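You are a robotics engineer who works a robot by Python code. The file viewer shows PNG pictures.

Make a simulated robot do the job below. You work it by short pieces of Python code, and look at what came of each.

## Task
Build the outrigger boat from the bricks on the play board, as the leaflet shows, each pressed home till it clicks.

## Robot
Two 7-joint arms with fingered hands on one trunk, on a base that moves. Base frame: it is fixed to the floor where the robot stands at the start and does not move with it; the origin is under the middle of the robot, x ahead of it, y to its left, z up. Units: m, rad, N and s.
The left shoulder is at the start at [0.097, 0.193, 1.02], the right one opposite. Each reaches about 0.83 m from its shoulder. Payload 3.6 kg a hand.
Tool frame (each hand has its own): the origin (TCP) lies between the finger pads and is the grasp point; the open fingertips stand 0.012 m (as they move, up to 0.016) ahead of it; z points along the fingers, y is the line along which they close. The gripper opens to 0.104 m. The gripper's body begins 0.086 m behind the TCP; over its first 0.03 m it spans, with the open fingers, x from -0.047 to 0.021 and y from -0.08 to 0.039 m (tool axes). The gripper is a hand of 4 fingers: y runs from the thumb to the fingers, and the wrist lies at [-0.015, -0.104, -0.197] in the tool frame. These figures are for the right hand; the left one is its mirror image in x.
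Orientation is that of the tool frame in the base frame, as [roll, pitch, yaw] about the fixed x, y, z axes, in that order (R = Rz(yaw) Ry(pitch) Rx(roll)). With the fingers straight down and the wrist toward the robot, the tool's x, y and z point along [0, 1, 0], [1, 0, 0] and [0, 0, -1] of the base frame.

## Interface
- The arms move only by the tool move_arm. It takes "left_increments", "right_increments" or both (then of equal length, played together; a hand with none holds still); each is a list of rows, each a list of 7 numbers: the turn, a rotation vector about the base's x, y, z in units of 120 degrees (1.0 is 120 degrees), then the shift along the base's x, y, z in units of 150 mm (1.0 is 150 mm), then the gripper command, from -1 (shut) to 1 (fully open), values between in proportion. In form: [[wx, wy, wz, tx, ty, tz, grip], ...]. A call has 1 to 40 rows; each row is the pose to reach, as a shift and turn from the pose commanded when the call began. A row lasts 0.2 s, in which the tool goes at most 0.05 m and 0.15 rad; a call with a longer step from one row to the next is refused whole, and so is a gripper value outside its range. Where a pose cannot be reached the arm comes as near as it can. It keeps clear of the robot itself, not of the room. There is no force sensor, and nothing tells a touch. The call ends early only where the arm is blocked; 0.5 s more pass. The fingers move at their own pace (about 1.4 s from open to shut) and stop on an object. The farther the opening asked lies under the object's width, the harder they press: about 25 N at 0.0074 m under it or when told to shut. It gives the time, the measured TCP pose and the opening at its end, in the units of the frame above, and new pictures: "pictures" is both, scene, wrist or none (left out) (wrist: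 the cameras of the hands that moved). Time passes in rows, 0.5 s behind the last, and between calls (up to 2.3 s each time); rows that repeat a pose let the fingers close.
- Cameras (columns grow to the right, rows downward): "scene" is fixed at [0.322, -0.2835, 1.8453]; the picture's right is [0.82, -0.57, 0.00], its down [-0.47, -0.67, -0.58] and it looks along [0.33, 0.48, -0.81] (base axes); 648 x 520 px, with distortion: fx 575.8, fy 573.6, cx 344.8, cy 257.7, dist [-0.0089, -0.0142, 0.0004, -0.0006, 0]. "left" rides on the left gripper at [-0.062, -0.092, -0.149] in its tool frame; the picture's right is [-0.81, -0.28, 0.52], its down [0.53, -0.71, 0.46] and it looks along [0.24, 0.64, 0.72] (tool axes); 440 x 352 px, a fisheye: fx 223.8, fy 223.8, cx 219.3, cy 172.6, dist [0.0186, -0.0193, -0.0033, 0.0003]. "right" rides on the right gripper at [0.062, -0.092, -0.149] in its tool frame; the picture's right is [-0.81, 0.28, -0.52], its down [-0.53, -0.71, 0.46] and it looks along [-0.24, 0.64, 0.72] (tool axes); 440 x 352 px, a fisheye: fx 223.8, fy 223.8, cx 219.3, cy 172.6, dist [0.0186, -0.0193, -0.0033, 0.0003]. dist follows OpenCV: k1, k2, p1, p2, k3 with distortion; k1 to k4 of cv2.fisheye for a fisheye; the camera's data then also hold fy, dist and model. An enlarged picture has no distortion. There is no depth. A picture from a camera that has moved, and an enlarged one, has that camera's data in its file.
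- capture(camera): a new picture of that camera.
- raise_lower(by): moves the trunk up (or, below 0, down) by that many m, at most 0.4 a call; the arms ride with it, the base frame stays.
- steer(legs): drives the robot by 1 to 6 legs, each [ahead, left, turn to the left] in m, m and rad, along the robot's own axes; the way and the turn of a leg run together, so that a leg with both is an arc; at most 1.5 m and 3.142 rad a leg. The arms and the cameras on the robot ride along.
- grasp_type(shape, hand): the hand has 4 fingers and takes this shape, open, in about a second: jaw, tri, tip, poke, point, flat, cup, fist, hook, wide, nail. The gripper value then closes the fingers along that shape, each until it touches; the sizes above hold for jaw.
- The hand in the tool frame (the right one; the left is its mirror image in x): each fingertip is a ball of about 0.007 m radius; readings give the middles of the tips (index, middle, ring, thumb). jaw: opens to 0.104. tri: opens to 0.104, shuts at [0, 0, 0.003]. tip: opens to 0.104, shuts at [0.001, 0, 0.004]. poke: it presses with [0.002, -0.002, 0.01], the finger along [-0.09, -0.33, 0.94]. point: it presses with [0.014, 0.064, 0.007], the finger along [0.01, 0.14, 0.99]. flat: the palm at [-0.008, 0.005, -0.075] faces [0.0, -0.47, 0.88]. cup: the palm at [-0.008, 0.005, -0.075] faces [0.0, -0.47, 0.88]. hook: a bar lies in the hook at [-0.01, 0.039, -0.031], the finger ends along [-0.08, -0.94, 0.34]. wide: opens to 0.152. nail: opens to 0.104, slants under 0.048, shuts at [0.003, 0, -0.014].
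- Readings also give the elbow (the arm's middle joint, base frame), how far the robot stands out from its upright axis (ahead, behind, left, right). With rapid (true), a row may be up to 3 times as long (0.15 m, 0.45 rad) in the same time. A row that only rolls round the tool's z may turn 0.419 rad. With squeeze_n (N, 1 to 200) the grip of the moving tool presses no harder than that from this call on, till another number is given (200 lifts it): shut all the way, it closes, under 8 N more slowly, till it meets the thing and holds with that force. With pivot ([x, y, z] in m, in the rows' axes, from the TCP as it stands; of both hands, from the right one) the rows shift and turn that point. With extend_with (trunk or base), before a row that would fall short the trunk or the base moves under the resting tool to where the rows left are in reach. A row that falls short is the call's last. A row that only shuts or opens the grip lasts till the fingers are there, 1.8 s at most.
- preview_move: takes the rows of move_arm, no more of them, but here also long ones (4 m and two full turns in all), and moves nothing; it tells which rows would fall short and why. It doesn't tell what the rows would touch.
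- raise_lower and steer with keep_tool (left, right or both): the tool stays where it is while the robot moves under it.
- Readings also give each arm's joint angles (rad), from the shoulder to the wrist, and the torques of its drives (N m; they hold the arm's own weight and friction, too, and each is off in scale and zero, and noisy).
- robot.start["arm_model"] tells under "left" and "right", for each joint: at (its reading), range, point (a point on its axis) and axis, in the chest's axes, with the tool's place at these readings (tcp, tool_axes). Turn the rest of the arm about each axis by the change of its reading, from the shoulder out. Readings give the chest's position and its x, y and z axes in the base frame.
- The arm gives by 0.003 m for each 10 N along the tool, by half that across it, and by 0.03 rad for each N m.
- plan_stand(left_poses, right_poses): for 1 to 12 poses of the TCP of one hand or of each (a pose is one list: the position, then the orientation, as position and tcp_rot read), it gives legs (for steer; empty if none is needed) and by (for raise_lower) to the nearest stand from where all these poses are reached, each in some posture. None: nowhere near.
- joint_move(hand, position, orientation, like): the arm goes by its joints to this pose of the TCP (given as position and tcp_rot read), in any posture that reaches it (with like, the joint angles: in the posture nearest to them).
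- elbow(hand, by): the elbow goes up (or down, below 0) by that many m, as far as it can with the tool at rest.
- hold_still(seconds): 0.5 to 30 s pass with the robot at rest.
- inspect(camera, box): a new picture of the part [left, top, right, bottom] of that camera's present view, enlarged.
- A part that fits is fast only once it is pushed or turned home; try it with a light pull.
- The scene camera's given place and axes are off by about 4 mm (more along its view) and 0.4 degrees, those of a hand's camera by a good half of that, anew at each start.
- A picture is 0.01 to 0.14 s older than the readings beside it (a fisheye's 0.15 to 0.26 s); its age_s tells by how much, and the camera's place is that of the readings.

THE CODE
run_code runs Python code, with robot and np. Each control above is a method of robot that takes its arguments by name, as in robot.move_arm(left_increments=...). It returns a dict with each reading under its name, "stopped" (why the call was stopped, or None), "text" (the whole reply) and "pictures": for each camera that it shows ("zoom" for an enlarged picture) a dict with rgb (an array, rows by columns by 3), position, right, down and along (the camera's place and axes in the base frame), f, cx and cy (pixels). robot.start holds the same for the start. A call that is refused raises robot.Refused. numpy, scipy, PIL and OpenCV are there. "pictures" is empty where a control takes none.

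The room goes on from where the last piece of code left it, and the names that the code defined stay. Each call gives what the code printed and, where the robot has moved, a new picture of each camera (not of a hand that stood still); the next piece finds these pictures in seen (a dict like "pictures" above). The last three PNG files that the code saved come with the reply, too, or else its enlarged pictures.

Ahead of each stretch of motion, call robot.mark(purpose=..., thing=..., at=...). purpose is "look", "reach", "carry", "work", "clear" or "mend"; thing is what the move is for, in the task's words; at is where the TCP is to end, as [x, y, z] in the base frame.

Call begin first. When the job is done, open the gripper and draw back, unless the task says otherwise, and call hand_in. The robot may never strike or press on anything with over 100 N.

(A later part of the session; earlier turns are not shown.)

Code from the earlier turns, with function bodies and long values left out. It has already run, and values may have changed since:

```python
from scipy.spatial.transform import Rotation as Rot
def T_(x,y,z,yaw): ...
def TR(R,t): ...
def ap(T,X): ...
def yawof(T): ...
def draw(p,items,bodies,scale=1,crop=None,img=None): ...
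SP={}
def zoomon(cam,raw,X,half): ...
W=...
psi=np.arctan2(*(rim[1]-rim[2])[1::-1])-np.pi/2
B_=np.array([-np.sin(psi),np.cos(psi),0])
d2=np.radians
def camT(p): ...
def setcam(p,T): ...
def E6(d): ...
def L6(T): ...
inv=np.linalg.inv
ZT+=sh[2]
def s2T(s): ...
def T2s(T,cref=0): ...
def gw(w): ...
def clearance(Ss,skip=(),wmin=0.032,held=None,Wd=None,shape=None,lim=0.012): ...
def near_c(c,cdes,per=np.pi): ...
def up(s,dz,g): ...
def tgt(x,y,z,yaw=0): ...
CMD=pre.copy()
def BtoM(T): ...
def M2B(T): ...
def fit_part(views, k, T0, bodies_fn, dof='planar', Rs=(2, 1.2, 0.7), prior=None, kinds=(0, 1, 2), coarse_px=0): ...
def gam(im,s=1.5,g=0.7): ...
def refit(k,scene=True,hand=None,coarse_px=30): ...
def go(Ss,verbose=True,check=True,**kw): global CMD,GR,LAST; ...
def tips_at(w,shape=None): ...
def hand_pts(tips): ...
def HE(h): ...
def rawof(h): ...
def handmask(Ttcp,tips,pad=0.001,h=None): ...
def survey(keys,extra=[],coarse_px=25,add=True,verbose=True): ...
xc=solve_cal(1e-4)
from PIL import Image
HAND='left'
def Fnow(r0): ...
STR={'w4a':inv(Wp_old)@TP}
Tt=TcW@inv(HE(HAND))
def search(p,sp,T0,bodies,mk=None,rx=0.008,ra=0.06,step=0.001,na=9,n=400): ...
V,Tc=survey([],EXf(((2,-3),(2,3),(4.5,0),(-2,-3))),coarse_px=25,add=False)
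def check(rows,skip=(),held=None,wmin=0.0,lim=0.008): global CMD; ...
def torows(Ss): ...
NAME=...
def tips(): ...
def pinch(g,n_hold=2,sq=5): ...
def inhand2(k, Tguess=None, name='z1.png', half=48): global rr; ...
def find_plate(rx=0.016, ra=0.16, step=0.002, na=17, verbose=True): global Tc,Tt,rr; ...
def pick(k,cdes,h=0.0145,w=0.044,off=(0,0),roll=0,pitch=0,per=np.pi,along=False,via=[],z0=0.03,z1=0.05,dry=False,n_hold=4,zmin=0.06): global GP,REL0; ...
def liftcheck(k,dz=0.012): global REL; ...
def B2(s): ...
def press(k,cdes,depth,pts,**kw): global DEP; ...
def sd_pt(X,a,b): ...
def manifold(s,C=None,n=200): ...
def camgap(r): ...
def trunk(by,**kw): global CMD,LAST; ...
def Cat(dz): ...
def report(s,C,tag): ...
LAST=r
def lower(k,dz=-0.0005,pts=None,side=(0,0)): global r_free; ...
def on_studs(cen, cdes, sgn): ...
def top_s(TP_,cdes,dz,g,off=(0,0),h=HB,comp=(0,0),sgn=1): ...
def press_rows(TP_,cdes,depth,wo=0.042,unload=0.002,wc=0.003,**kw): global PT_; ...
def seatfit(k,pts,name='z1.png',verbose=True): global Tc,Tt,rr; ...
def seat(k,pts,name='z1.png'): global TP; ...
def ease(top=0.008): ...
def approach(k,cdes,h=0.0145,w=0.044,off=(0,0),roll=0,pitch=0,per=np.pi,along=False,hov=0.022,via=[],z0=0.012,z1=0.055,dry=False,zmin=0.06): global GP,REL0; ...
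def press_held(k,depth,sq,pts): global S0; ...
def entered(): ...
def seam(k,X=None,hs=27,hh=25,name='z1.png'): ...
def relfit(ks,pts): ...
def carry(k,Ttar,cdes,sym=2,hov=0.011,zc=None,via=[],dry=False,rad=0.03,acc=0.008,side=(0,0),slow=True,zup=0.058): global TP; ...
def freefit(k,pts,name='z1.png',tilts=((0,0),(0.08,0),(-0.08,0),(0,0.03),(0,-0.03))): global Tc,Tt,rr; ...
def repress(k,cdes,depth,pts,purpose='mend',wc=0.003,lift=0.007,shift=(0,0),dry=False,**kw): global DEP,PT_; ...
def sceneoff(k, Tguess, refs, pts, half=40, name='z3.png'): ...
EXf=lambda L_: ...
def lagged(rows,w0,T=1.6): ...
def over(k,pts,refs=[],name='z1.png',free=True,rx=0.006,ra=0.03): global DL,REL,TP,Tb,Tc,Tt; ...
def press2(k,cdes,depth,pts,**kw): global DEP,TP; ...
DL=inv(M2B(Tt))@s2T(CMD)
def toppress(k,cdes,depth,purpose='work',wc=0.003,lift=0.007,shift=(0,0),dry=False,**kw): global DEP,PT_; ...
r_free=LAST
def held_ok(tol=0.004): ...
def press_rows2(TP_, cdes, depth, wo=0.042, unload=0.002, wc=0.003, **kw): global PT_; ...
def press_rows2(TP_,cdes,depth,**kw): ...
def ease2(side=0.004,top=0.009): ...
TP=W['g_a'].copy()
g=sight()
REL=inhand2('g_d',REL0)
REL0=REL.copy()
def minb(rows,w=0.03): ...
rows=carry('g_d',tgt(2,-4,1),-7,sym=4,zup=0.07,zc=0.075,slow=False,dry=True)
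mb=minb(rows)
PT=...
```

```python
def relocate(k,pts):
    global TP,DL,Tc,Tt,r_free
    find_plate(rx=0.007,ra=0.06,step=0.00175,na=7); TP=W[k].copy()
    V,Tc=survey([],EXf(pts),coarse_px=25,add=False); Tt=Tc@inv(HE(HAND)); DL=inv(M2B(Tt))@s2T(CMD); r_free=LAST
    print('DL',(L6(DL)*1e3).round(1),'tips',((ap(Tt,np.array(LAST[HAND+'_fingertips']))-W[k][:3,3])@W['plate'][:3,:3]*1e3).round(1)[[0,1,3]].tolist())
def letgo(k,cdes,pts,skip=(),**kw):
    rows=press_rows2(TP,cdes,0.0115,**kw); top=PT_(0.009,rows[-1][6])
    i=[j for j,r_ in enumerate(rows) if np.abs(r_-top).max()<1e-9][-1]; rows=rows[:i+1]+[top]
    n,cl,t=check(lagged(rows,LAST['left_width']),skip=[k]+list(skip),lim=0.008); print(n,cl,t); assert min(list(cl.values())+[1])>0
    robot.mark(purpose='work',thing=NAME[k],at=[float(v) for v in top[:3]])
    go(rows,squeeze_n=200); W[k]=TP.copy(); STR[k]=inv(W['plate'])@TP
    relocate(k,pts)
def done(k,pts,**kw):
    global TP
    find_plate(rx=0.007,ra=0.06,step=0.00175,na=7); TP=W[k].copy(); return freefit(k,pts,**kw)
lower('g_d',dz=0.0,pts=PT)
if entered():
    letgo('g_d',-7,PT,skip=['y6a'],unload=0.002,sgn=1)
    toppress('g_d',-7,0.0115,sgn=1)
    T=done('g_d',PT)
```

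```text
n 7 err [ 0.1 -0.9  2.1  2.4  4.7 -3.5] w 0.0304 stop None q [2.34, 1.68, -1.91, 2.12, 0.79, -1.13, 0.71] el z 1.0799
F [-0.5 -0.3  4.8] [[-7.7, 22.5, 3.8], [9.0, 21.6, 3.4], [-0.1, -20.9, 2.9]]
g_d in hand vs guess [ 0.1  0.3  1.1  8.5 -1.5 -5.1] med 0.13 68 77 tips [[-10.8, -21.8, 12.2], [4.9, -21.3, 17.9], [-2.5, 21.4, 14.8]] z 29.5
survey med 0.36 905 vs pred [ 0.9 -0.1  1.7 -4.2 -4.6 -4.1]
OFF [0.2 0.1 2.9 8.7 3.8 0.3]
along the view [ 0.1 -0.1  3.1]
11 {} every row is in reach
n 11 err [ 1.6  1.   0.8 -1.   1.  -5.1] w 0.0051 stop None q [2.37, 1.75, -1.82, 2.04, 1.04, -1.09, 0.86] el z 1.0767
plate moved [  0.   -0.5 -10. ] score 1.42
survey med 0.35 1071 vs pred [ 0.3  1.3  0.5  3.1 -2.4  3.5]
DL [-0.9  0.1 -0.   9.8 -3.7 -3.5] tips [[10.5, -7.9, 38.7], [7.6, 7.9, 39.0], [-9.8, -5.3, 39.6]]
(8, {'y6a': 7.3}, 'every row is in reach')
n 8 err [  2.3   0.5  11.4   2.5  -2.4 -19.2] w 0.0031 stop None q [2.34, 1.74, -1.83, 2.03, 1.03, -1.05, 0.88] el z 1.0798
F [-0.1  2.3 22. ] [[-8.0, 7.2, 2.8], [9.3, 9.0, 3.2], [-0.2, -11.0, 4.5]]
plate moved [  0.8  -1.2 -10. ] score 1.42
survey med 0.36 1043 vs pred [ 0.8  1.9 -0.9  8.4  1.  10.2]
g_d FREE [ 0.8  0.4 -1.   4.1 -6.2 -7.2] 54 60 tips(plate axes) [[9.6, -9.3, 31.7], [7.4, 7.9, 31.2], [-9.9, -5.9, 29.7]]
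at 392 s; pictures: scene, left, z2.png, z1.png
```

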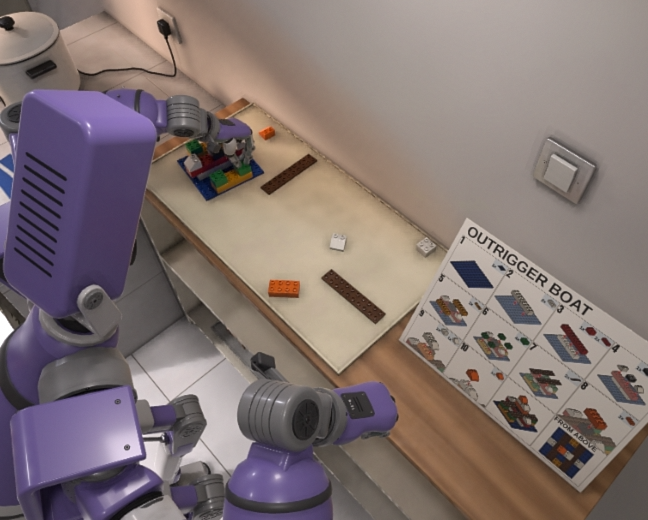

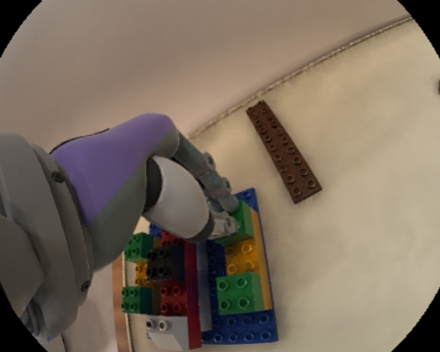

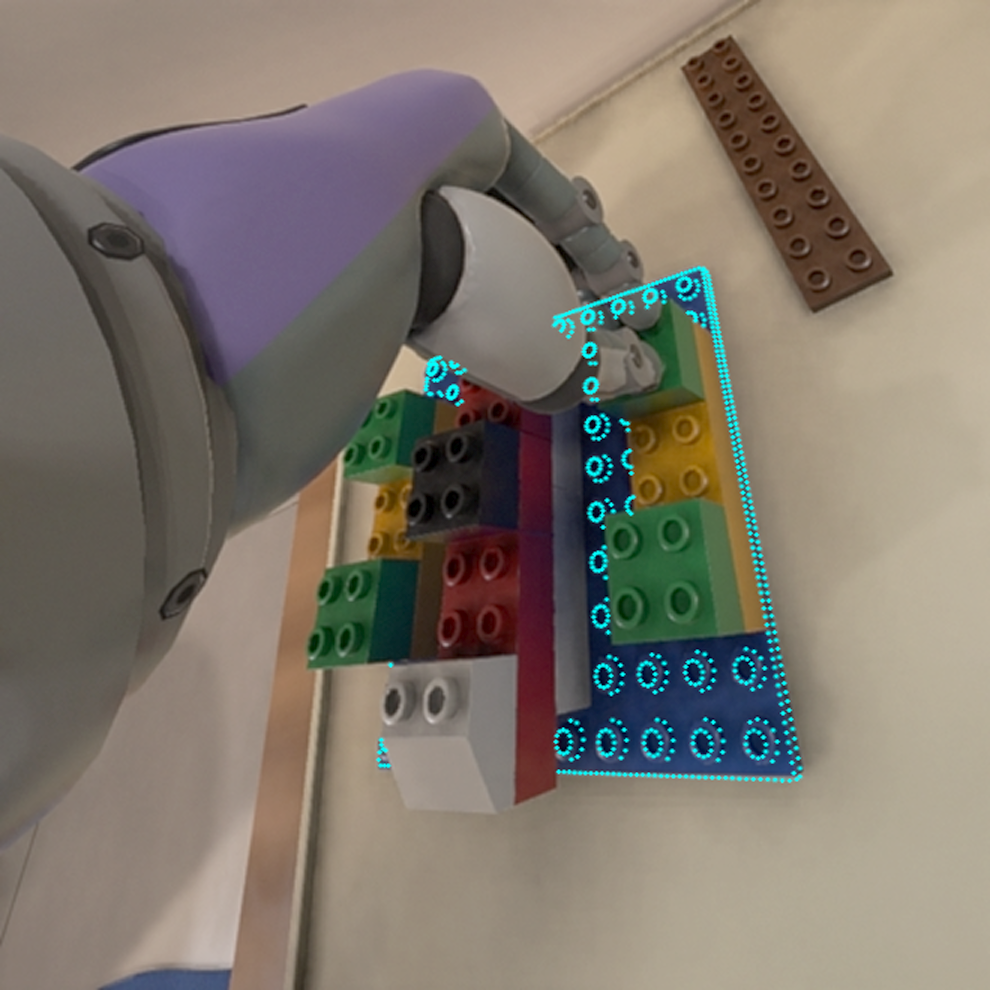

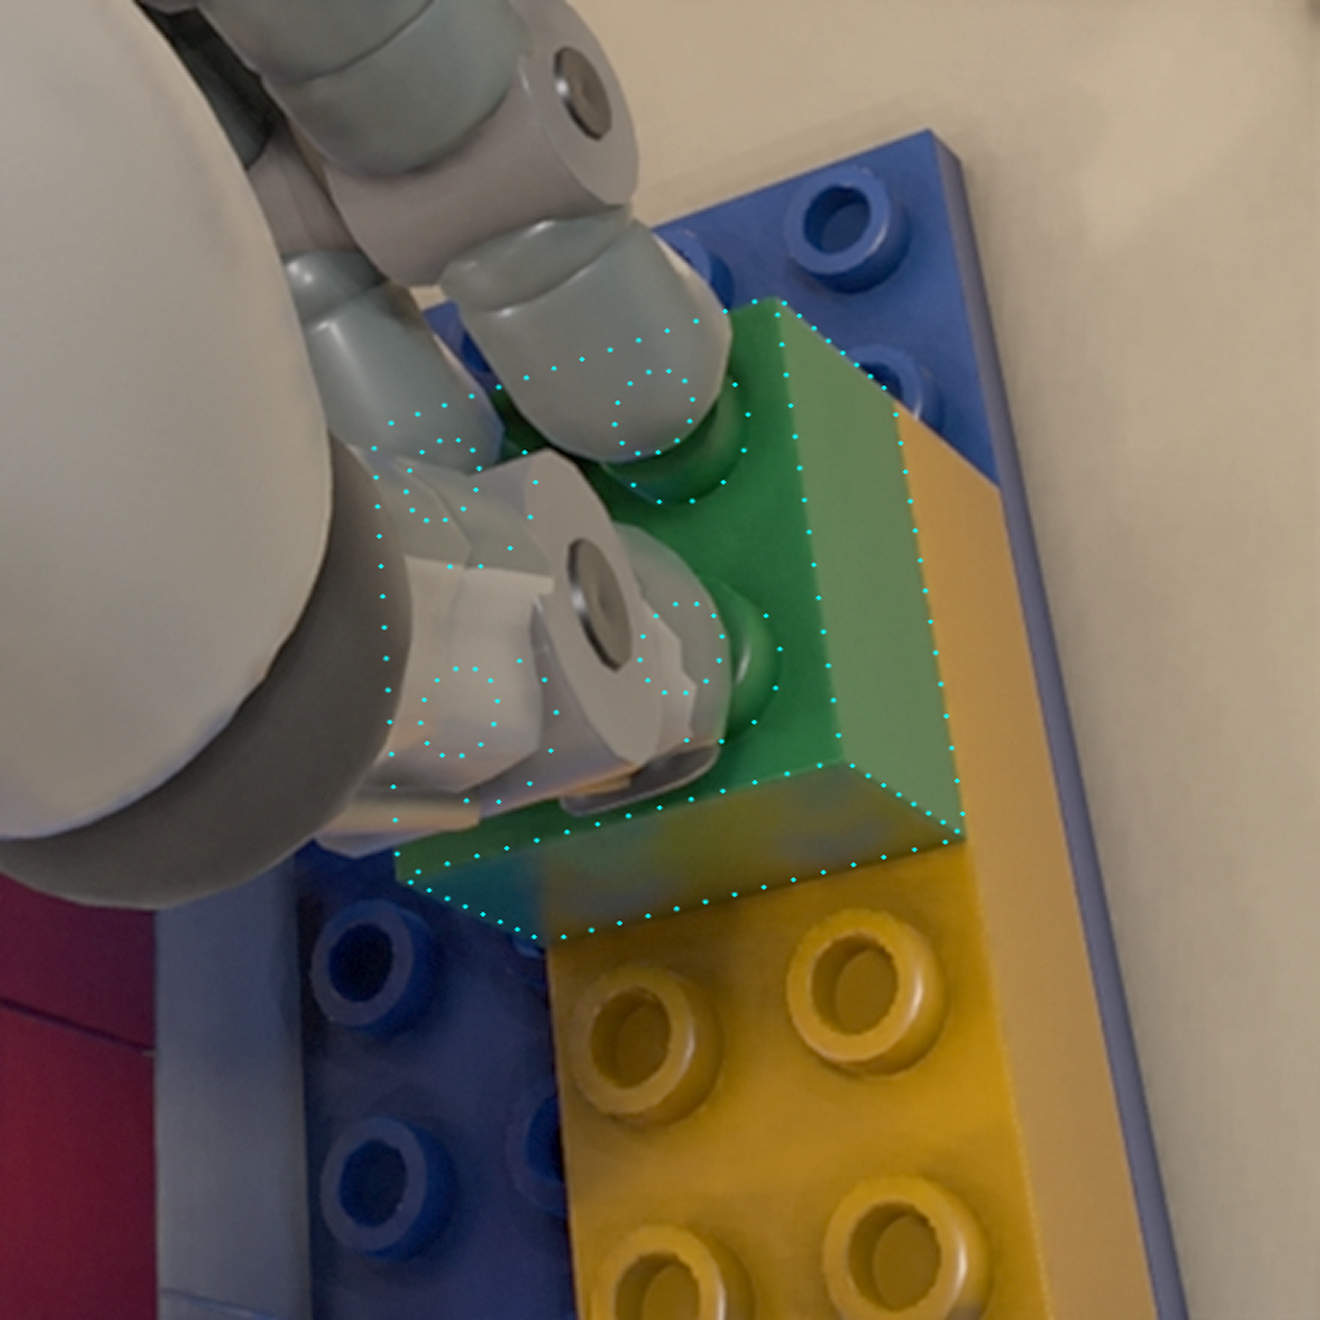

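```python
ease(); TP=W['g_d'].copy(); seam('g_d',X=ap(TP,[0,0,0]),name='z1.png',hs=26,hh=30)
Wb={k:W[k].copy() for k in W}
for k in('b_a','b_b'):
    refit(k,coarse_px=0)
for k in Wb: W[k]=Wb[k]
approach('b_a',92,h=0.0105,w=0.043,off=(-0.04,0),zmin=0.075,z0=0.015,z1=0.06,hov=0.016,dry=True)
approach('b_b',2,h=0.0105,w=0.043,off=(0.04,0),zmin=0.075,z0=0.015,z1=0.06,hov=0.016,dry=True)
for x in(2,-2):
    T=tgt(x,0,2,np.pi/2); print(x,clearance([np.r_[ap(T,[0.04,0,0.0105+z]),near_c(yawof(T)+np.pi/2,psi+d2(-7)),0,0,gw(0.042)] for z in(0.002,0.01,0.02)],wmin=0.0,lim=0.012))
```

```text
n 7 err [-0.2  0.6  1.1  3.5  0.6  1. ] w 0.0031 stop None q [2.34, 1.74, -1.8, 2.03, 1.06, -1.1, 0.86] el z 1.0788
[[-7.8, 8.6, 4.4], [9.1, 9.3, 4.4], [0.3, -8.1, 3.7]]
plate moved [ 0.   2.  12.5] score 1.50
plate [[0.7438 0.6134]] -8.3
b_a moved [ 0.1 -0.1  0.3] 0.15 518
b_b moved [-0.3  0.1  0.3] 0.14 522
c 92 20 {'b_a': 5.4} every row is in reach
c 2 18 {'b_b': 5.4} every row is in reach
2 {'r4b': 11.5, 'g_c': 8.3, 'sA': 8.5}
-2 {'r2': 11.5, 'k2': 8.5, 'g_b': 8.3}
at 394 s; pictures: scene, left, z2.png, z1.png
```

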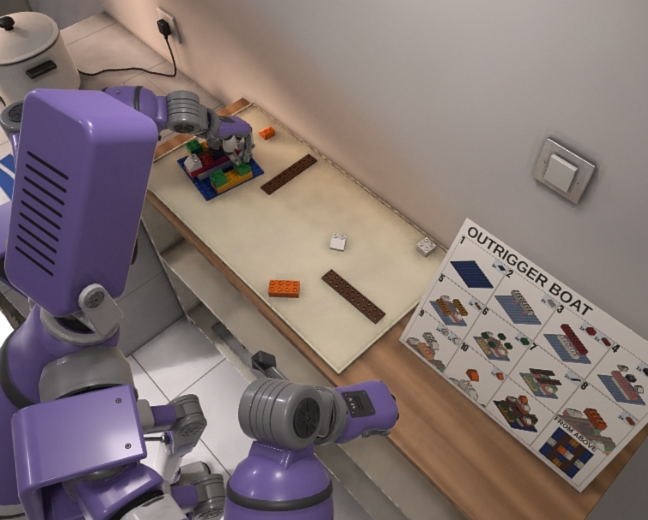

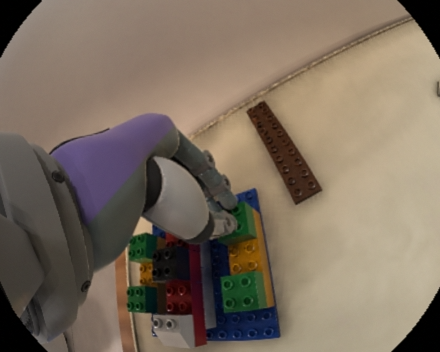

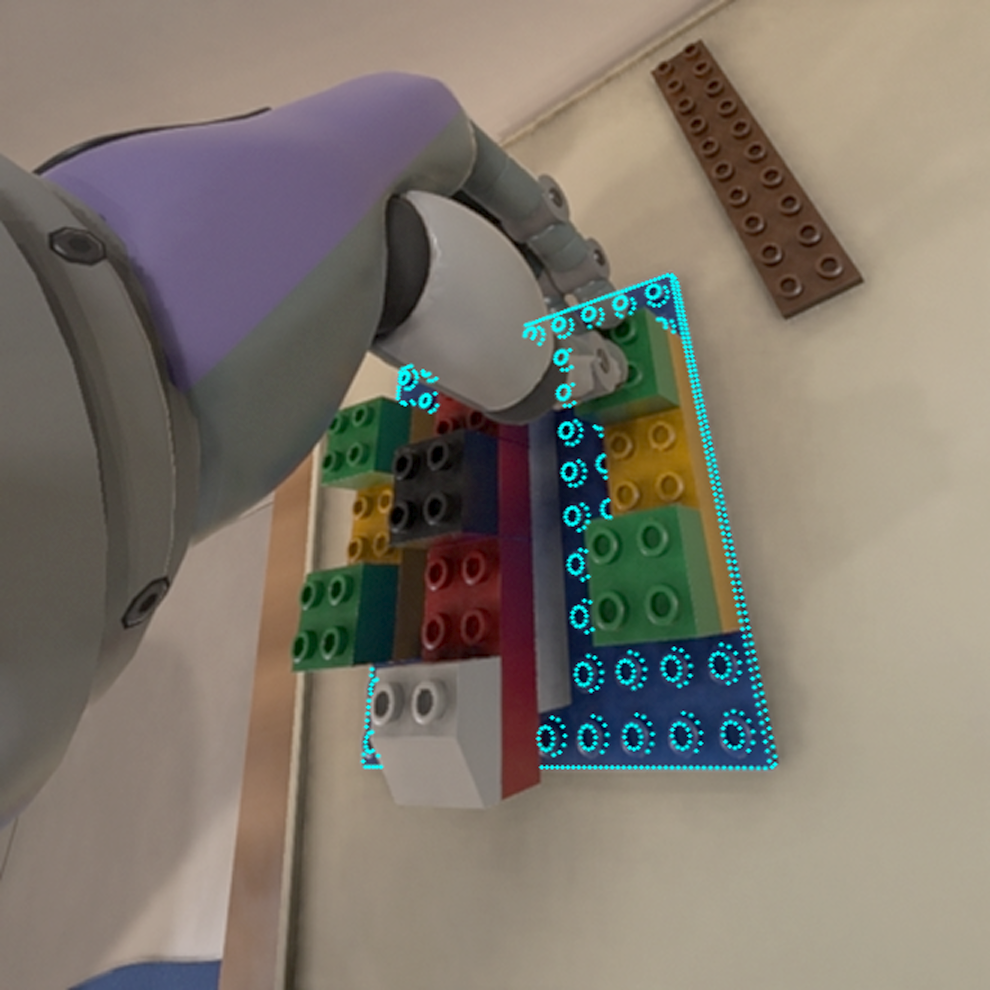

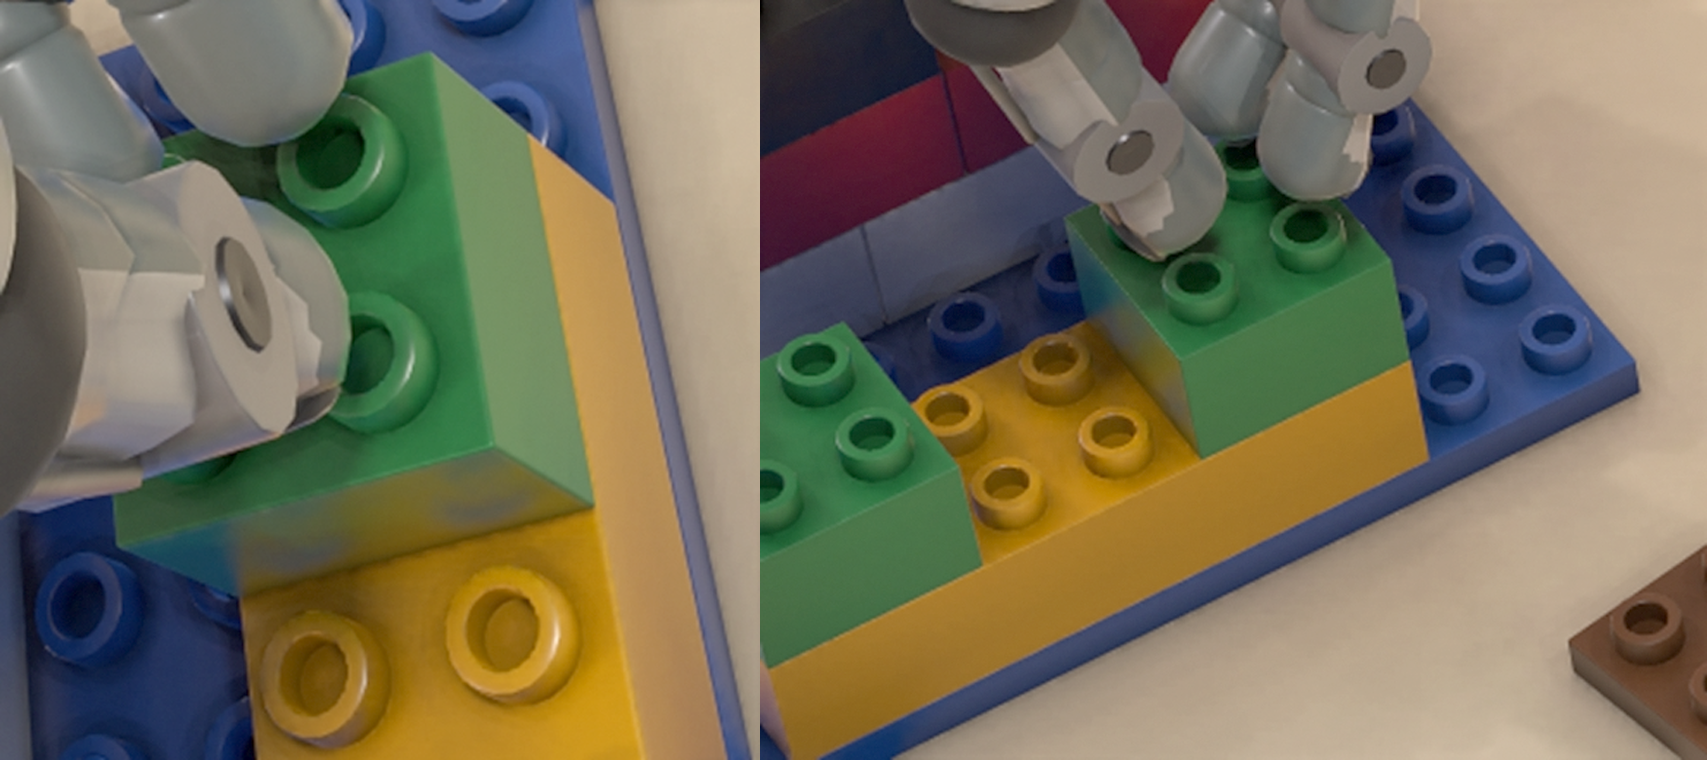

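```python
def Z(box,sz=(810,650)): return np.array(Image.fromarray(robot.inspect(camera='scene',box=box)['pictures']['zoom']['rgb']).resize(sz,Image.LANCZOS))
a=Z([505,345,590,413]); b=Z([548,385,633,453]); c=Z([398,318,500,400]); d=Z([483,382,597,473])
Image.fromarray(gam(np.vstack([np.hstack([a,b]),np.hstack([c,d])]),1.2,0.8)).save('z1.png')
Image.fromarray(gam(Z([528,415,610,481],(1296,1040)),1.2,0.8)).save('z2.png')
```

```text
at 394 s; pictures: z1.png, z2.png
```

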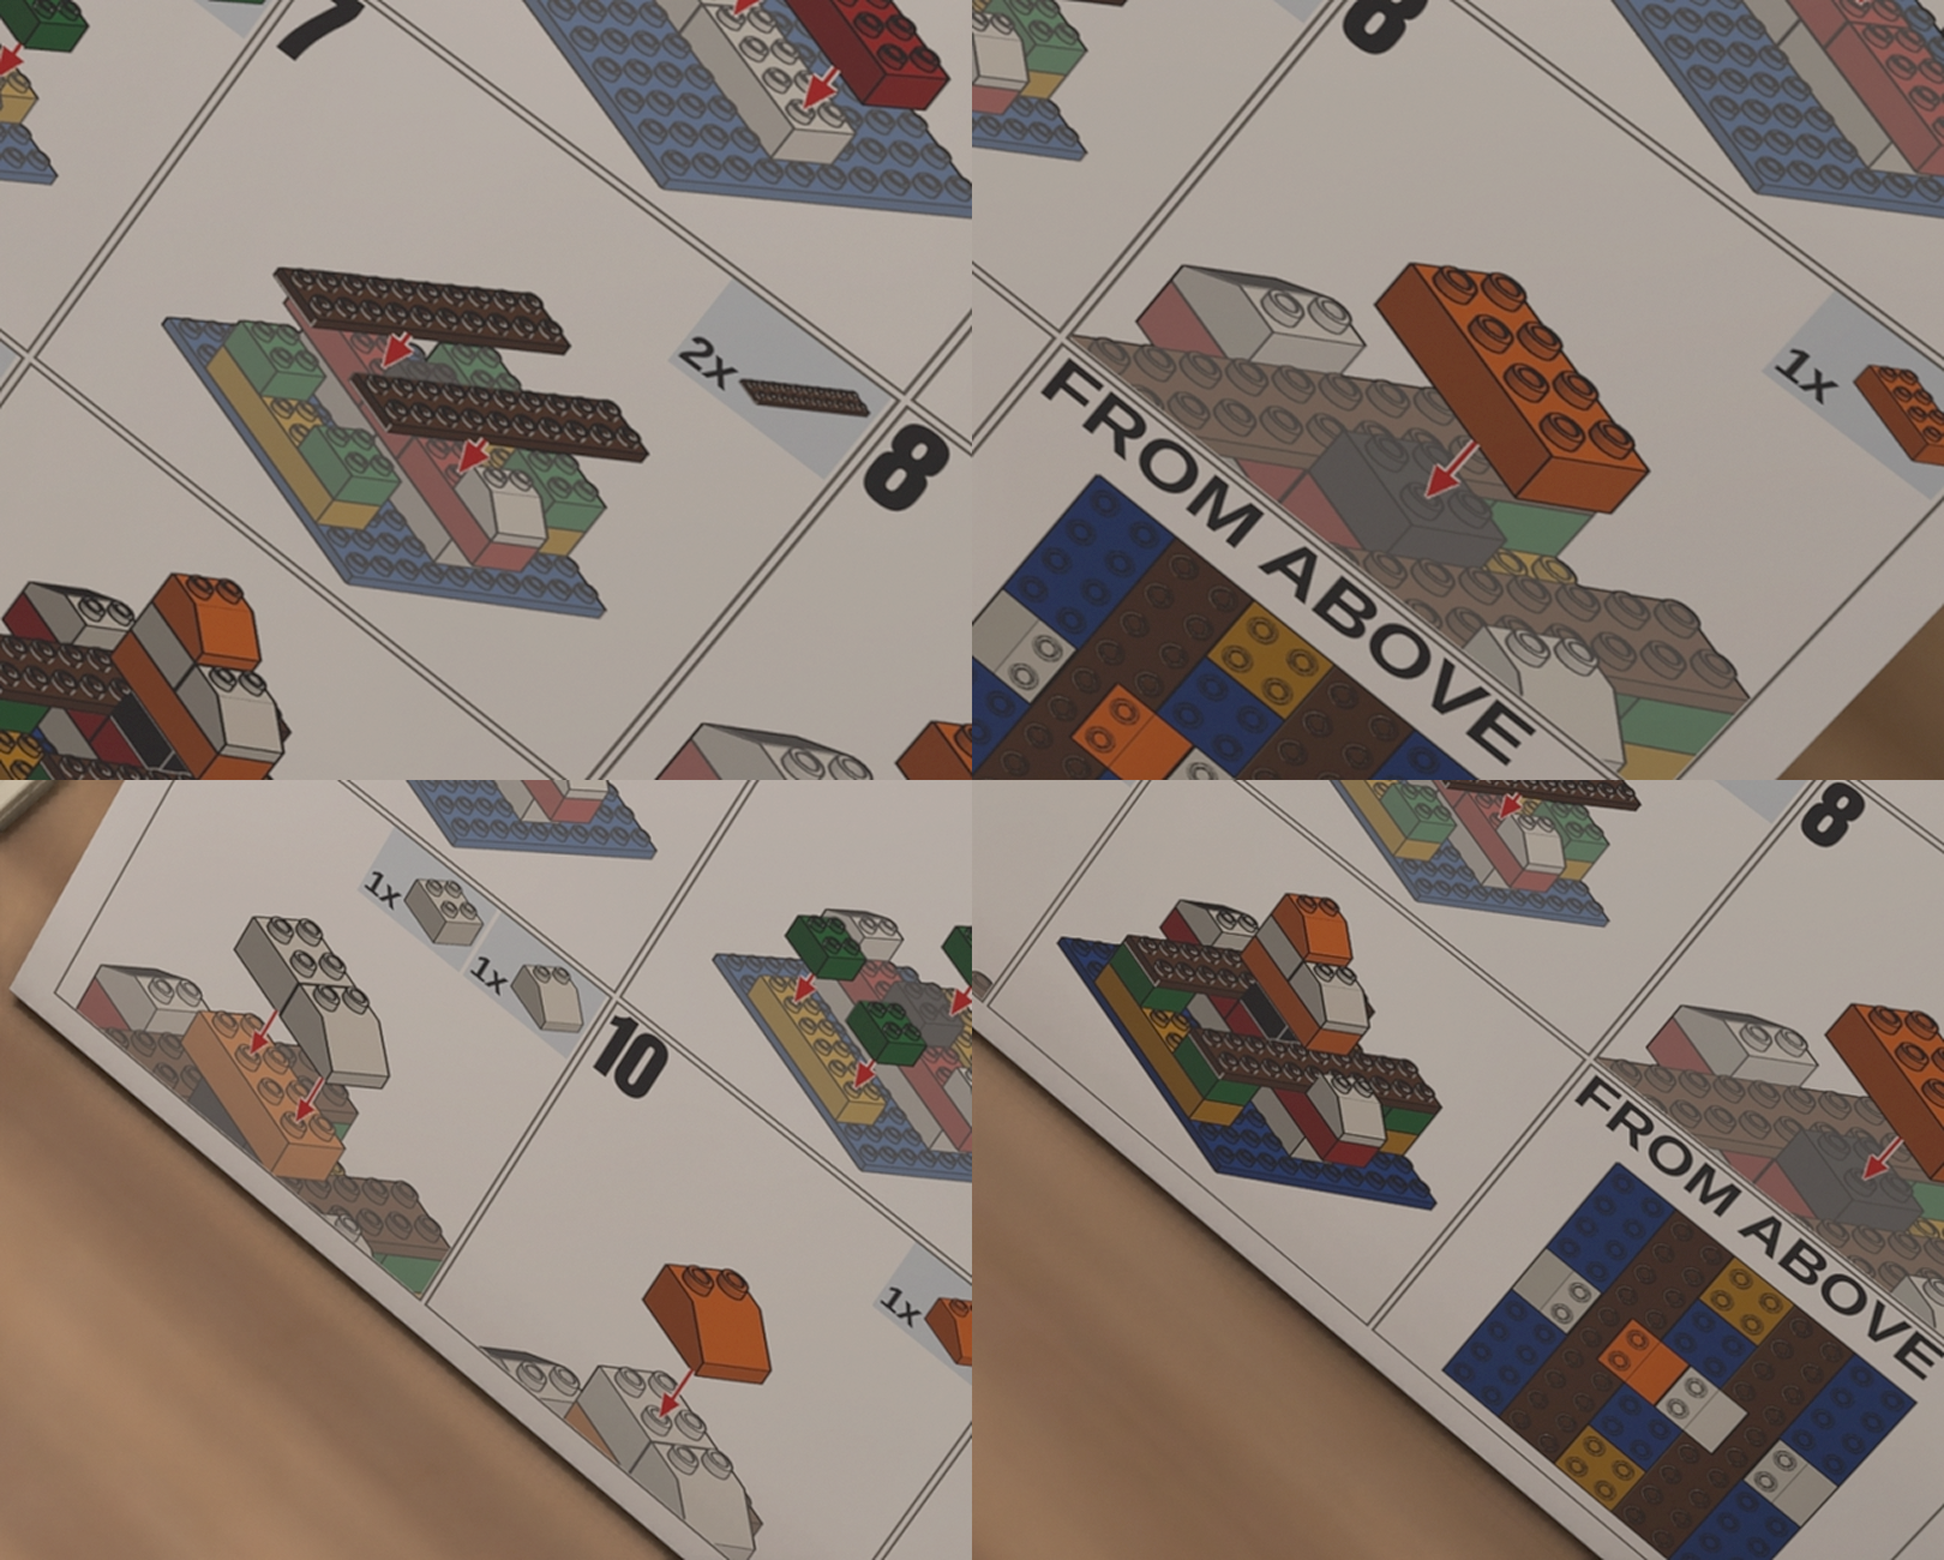

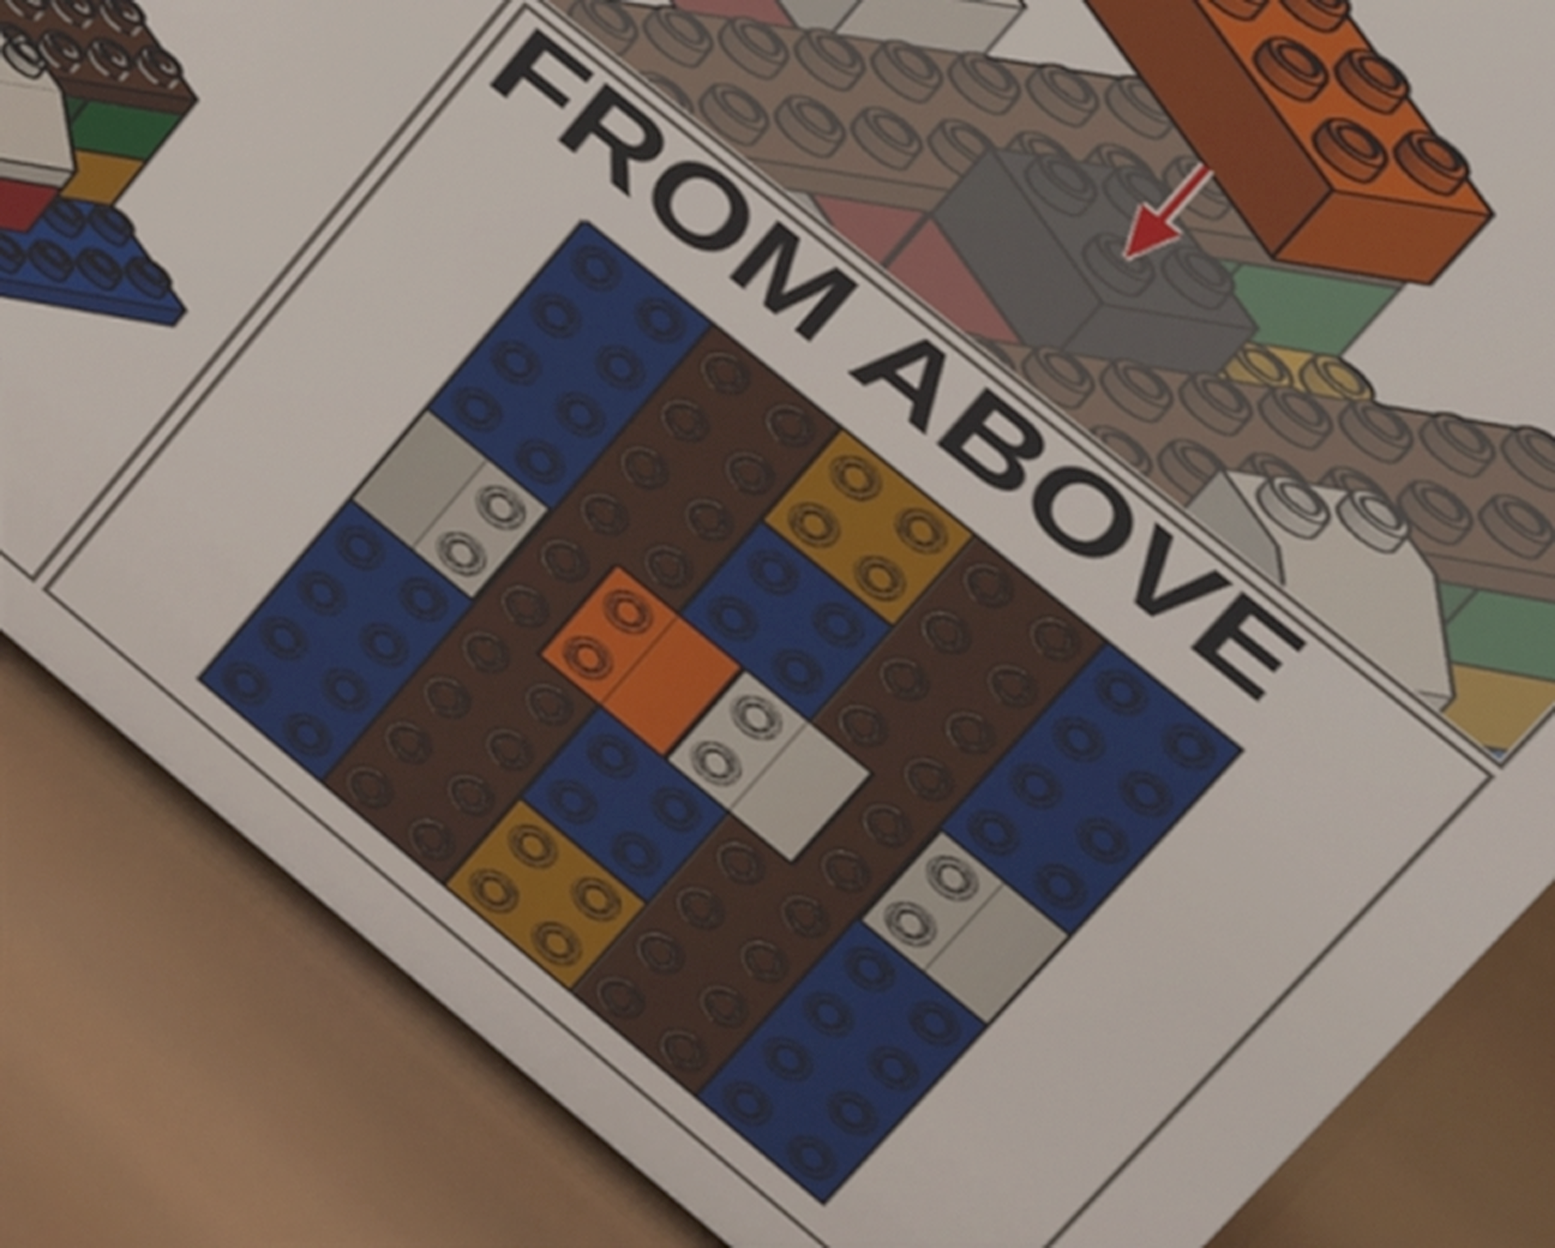

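```python
def fitlong(k,T0,Tc_,mk,bf,rx=0.004,ra=0.04,dzs=(0,),name='z1.png',prior=None):
    rr=rawof(HAND)
    pw=setcam(zoomon(HAND,rr,ap(T0,[0,0,.006]),110),Tc_)
    vs=[(setcam(zoomon(HAND,rr,ap(T0,[x,0,.006]),42),Tc_),mk) for x in(-0.06,-0.02,0.02,0.06)]
    best=None
    for dz in dzs:
        Ta=T_(0,0,dz,0)@T0; T1,sc_,d_=search(pw,SP[k],Ta,bf(Ta),mk,rx=rx,ra=ra,step=0.0008,na=2*int(ra/0.008)+1,n=300)
        T,sd,r_=fit_part(vs,k,T1,bf,dof='free',Rs=(2.5,1.8,1.2,.7),prior=prior); q=(abs(r_)<0.6).sum()
        if best is None or q>best[0]: best=(q,T,r_,sd)
    q,T,r_,sd=best; print(k,'fit',q,len(r_),'med %.2f'%np.median(abs(r_)),'sd',(sd*1e3).round(2))
    if name:
        im=[draw(v[0],[(SP[k],T)],bf(T),1) for v in vs]; Image.fromarray(gam(np.vstack([np.hstack(im[:2]),np.hstack(im[2:])]),1.1)).save(name)
    return T
def armcam():
    Tc_=BtoM(camT(rawof(HAND))@E6(xc[7:13])); Tt_=Tc_@inv(HE(HAND)); return Tc_,Tt_,handmask(Tt_,LAST[HAND+'_fingertips'],0.002)
def sightlong():
    k=GP['k']; Tc_,Tt_,mk=armcam()
    T=fitlong(k,W[k],Tc_,mk,lambda T:[(SP[k],T)])
    print('seen vs model',(L6(inv(W[k])@T)*1e3).round(1),'tips',(ap(inv(T)@Tt_,np.array(LAST[HAND+'_fingertips']))*1e3).round(1)[[0,1,3]].tolist())
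    return T,Tt_
approach('b_b',2,h=0.0105,w=0.043,off=(0.04,0),zmin=0.075,z0=0.015,z1=0.06,hov=0.014)
Tseen,Tt_=sightlong(); print(tips())
```

```text
c 2 18 {'b_b': 5.4} every row is in reach
n 17 err [ 0.5 -1.7  0.6  3.3 -4.  -2.4] w 0.0417 stop None q [2.21, 0.6, -1.84, 1.99, 0.88, -1.51, 1.89] el z 1.102
b_b fit 608 762 med 0.23 sd [0.01 0.02 0.03 0.78 0.67 0.39]
seen vs model [ 1.2  0.5  0.5  1.2 -1.   0.8] tips [[30.5, -28.4, 21.6], [47.5, -29.1, 20.7], [38.2, 28.8, 22.1]]
[[-8.1, 28.5, 3.7], [8.9, 29.2, 4.5], [-0.3, -28.7, 2.9]]
at 397 s; pictures: scene, left, z1.png
```

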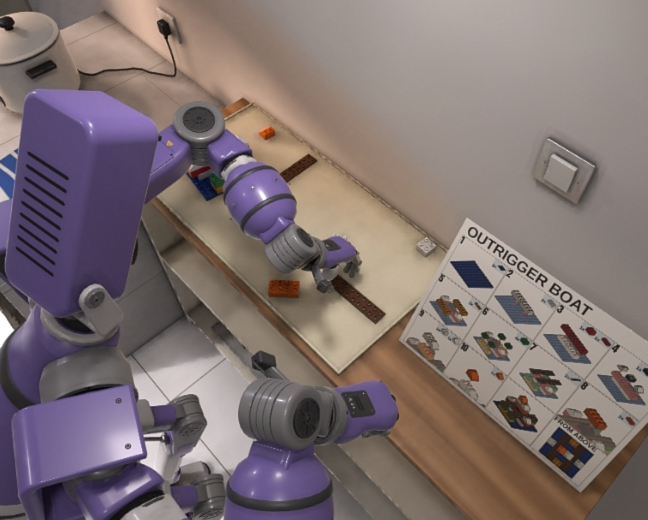

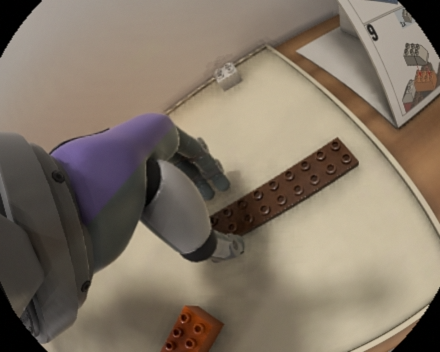

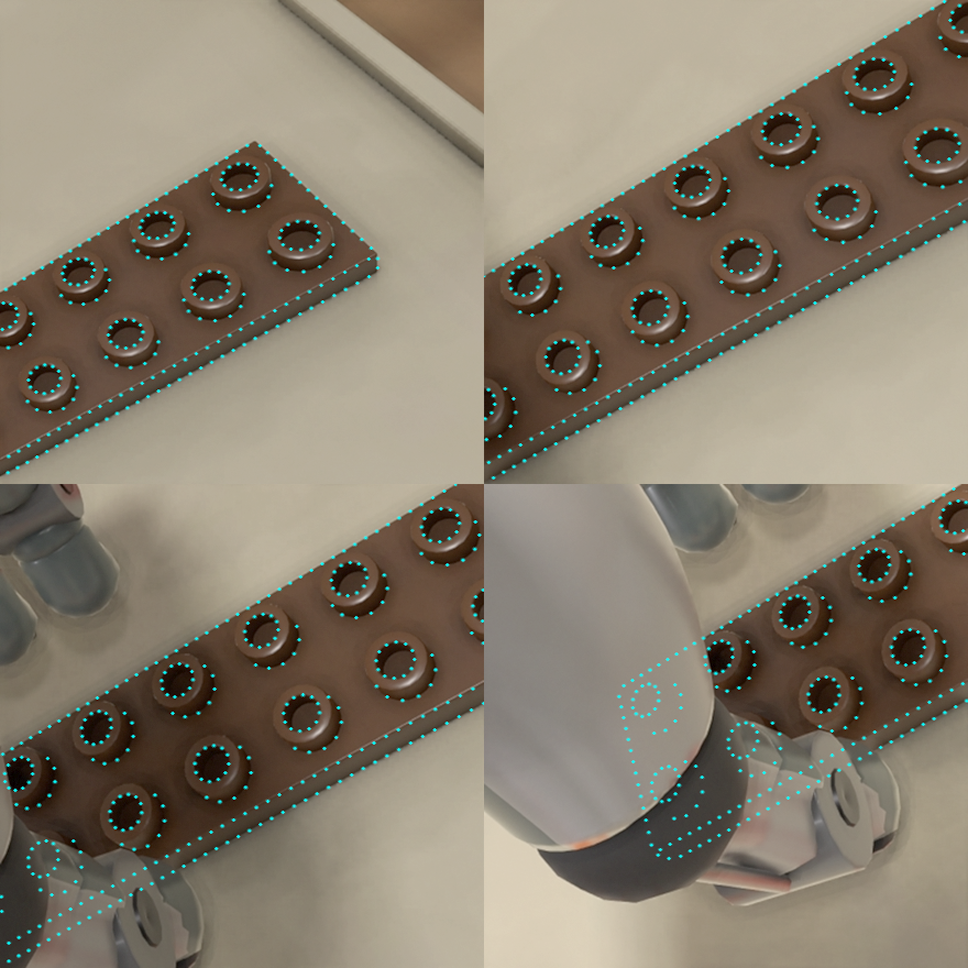

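```python
def lowpinch(Tseen,Tt_,offx,h=0.010,pitch=-0.015):
    global REL0,r_free
    k=GP['k']; Tf=TR(Rot.from_euler('z',yawof(Tseen)).as_matrix(),ap(Tseen,[offx,0,0]))
    s=np.r_[Tf[:3,3]+[0,0,h],near_c(yawof(Tf)+np.pi/2,psi+d2(GP['cdes'])),0,pitch]
    g=T2s(M2B(s2T(s))@inv(M2B(Tt_))@s2T(CMD),CMD[3]); REL0=inv(s2T(s))@Tf@T_(-offx,0,0,0); r_free=LAST
    print('delta',((g-CMD)*1e3).round(1)); w=gw(GP['w'])
    rows=[np.r_[CMD+(g-CMD)*f,w] for f in(0.4,0.75,0.93,1.0,1.0)]
    for i,f in enumerate((0.8,1,1,1,1)): rows[i][[0,1,3,4,5]]=(CMD+(g-CMD)*f)[[0,1,3,4,5]]
    rows+=[up(g,0,-1)]*5
    robot.mark(purpose='reach',thing=NAME[k],at=[float(v) for v in g[:3]])
    go(rows,squeeze_n=5); print('F',Fnow(r_free),tips())
def inhandlong(k,Tguess,name='z1.png',dzs=(0,),ra=0.04):
    Tc_,Tt_,mk=armcam(); T=fitlong(k,Tt_@Tguess,Tc_,mk,lambda T:[(SP[k],T)]+[(SP[j],W[j]) for j in STR if j!=k],name=name,dzs=dzs,ra=ra); R_=inv(Tt_)@T
    print('in hand vs guess',(L6(inv(Tguess)@R_)*1e3).round(1),'tips',(ap(inv(R_),np.array(LAST[HAND+'_fingertips']))*1e3).round(1)[[0,1,3]].tolist(),'ends z',((ap(T,np.array([[-.08,0,0],[.08,0,0]]))[:,2]-ZT)*1e3).round(1))
    return R_
lowpinch(Tseen,Tt_,0.04)
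REL=inhandlong('b_b',REL0)
seam('b_b',X=ap(W['b_b'],[0.04,0,0.005]),name='z2.png',hs=22,hh=35)
```

```text
delta [ -0.2   1.5 -15.1  -1.9   2.9 -11.1]
n 10 err [-0.9 -0.1  3.2 -2.8 -0.9  4.7] w 0.026 stop None q [2.2, 0.59, -1.88, 1.99, 0.86, -1.48, 1.9] el z 1.095
F [-2.5 -0.4  5.2] [[-8.5, 17.5, 3.9], [9.5, 15.8, 4.2], [-0.9, -25.0, 2.9]]
b_b fit 483 638 med 0.23 sd [0.01 0.02 0.03 0.79 0.68 0.43]
in hand vs guess [-1.   2.1 -2.1 -5.8 -0.2 45.9] tips [[31.6, -21.2, 8.4], [49.7, -20.4, 8.1], [41.1, 20.9, 9.0]] ends z [0.8 0.8]
at 400 s; pictures: scene, left, z1.png, z2.png
```

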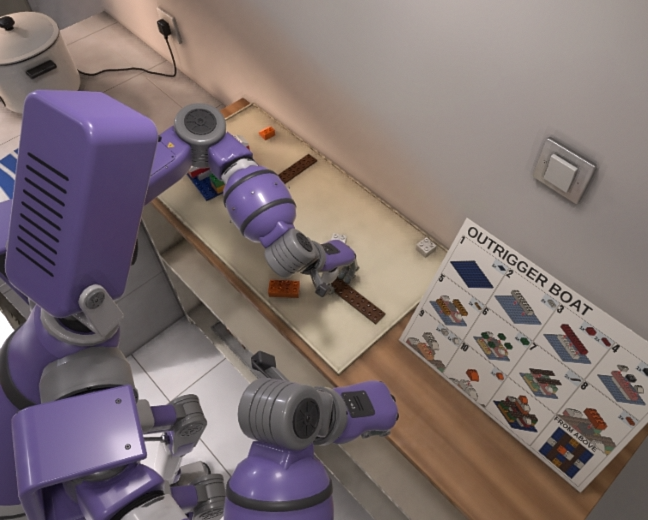

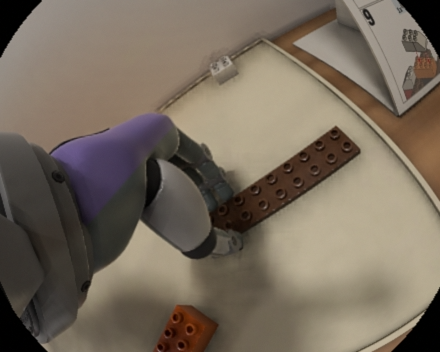

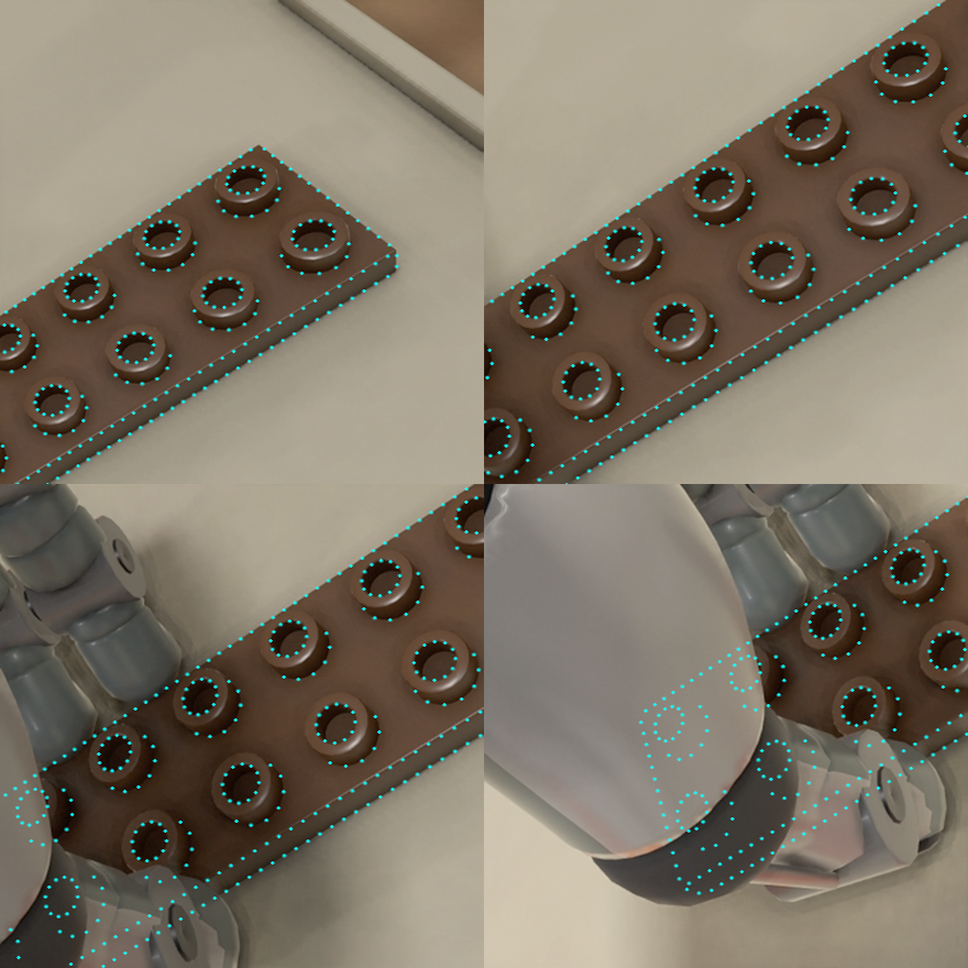

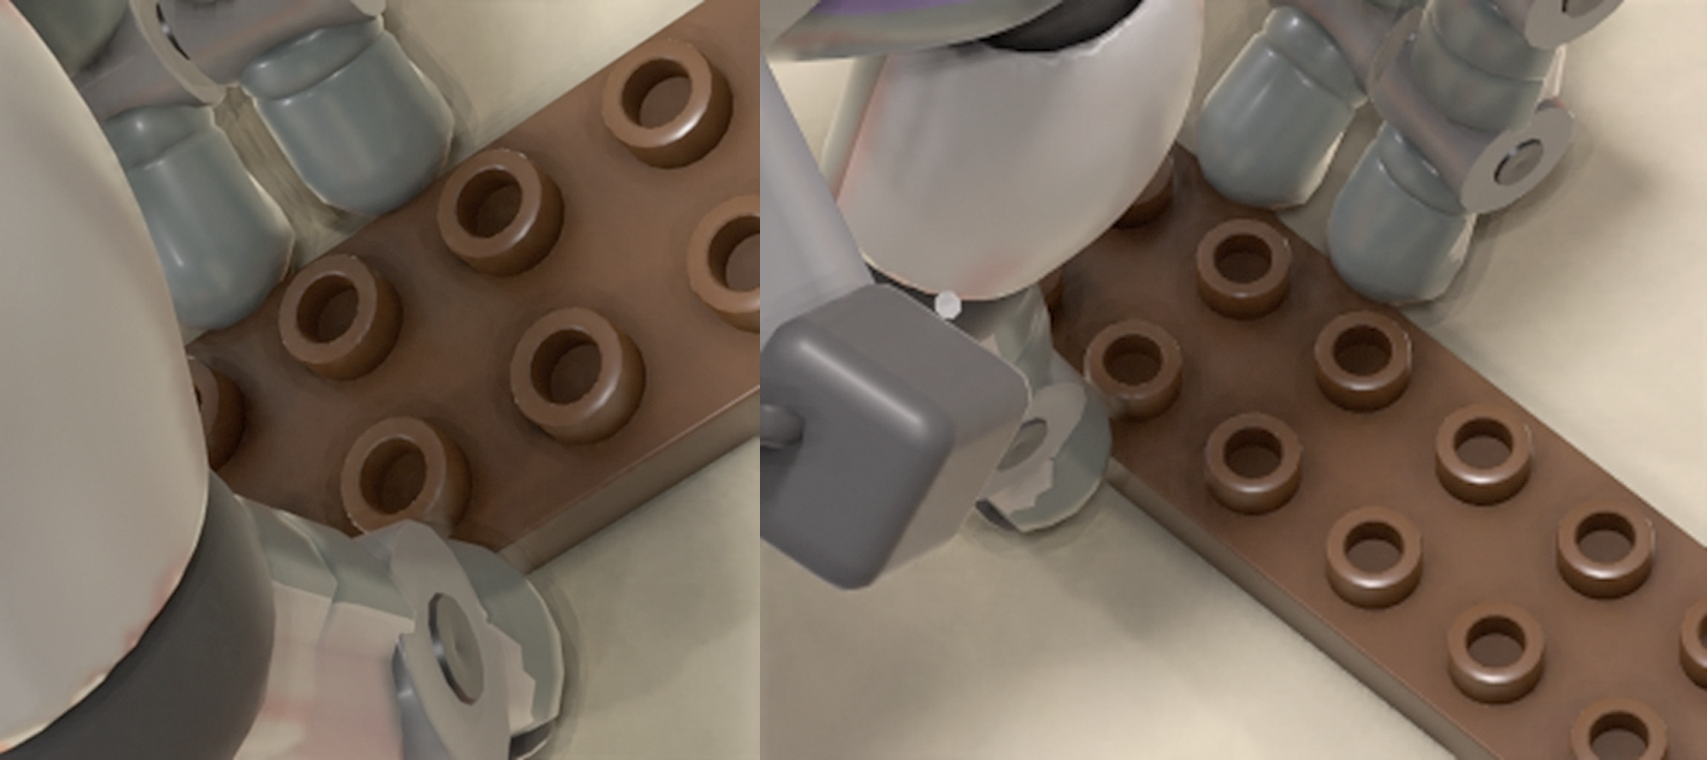

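```python
g0=CMD.copy(); REL1=REL.copy()
robot.mark(purpose='carry',thing=NAME['b_b'],at=[float(v) for v in g0[:3]+[0,0,0.01]])
go([up(g0,z,-1) for z in(0.002,0.004,0.007,0.010,0.010,0.010)]); print(tips())
REL=inhandlong('b_b',REL1,dzs=(0,-0.003,-0.007))
seam('b_b',X=ap(W['b_b'],[0.0,0,0.005]),name='z2.png',hs=40,hh=60)
```

```text
n 6 err [-0.1 -0.6  0.2 -4.8  2.1  0.7] w 0.0146 stop None q [2.21, 0.6, -1.86, 2.0, 0.87, -1.5, 1.9] el z 1.1003
[[-7.9, 11.2, 3.5], [9.3, 9.2, 4.3], [-0.3, -13.8, 2.3]]
b_b fit 122 477 med 1.46 sd [0.02 0.05 0.1  1.99 1.5  0.94]
in hand vs guess [-1.4 -4.5 -7.2 -3.4  0.3 41.8] tips [[33.4, -11.9, 15.9], [50.7, -11.5, 15.0], [43.1, 12.3, 16.9]] ends z [-0.8 -0.5]
at 402 s; pictures: scene, left, z1.png, z2.png
```

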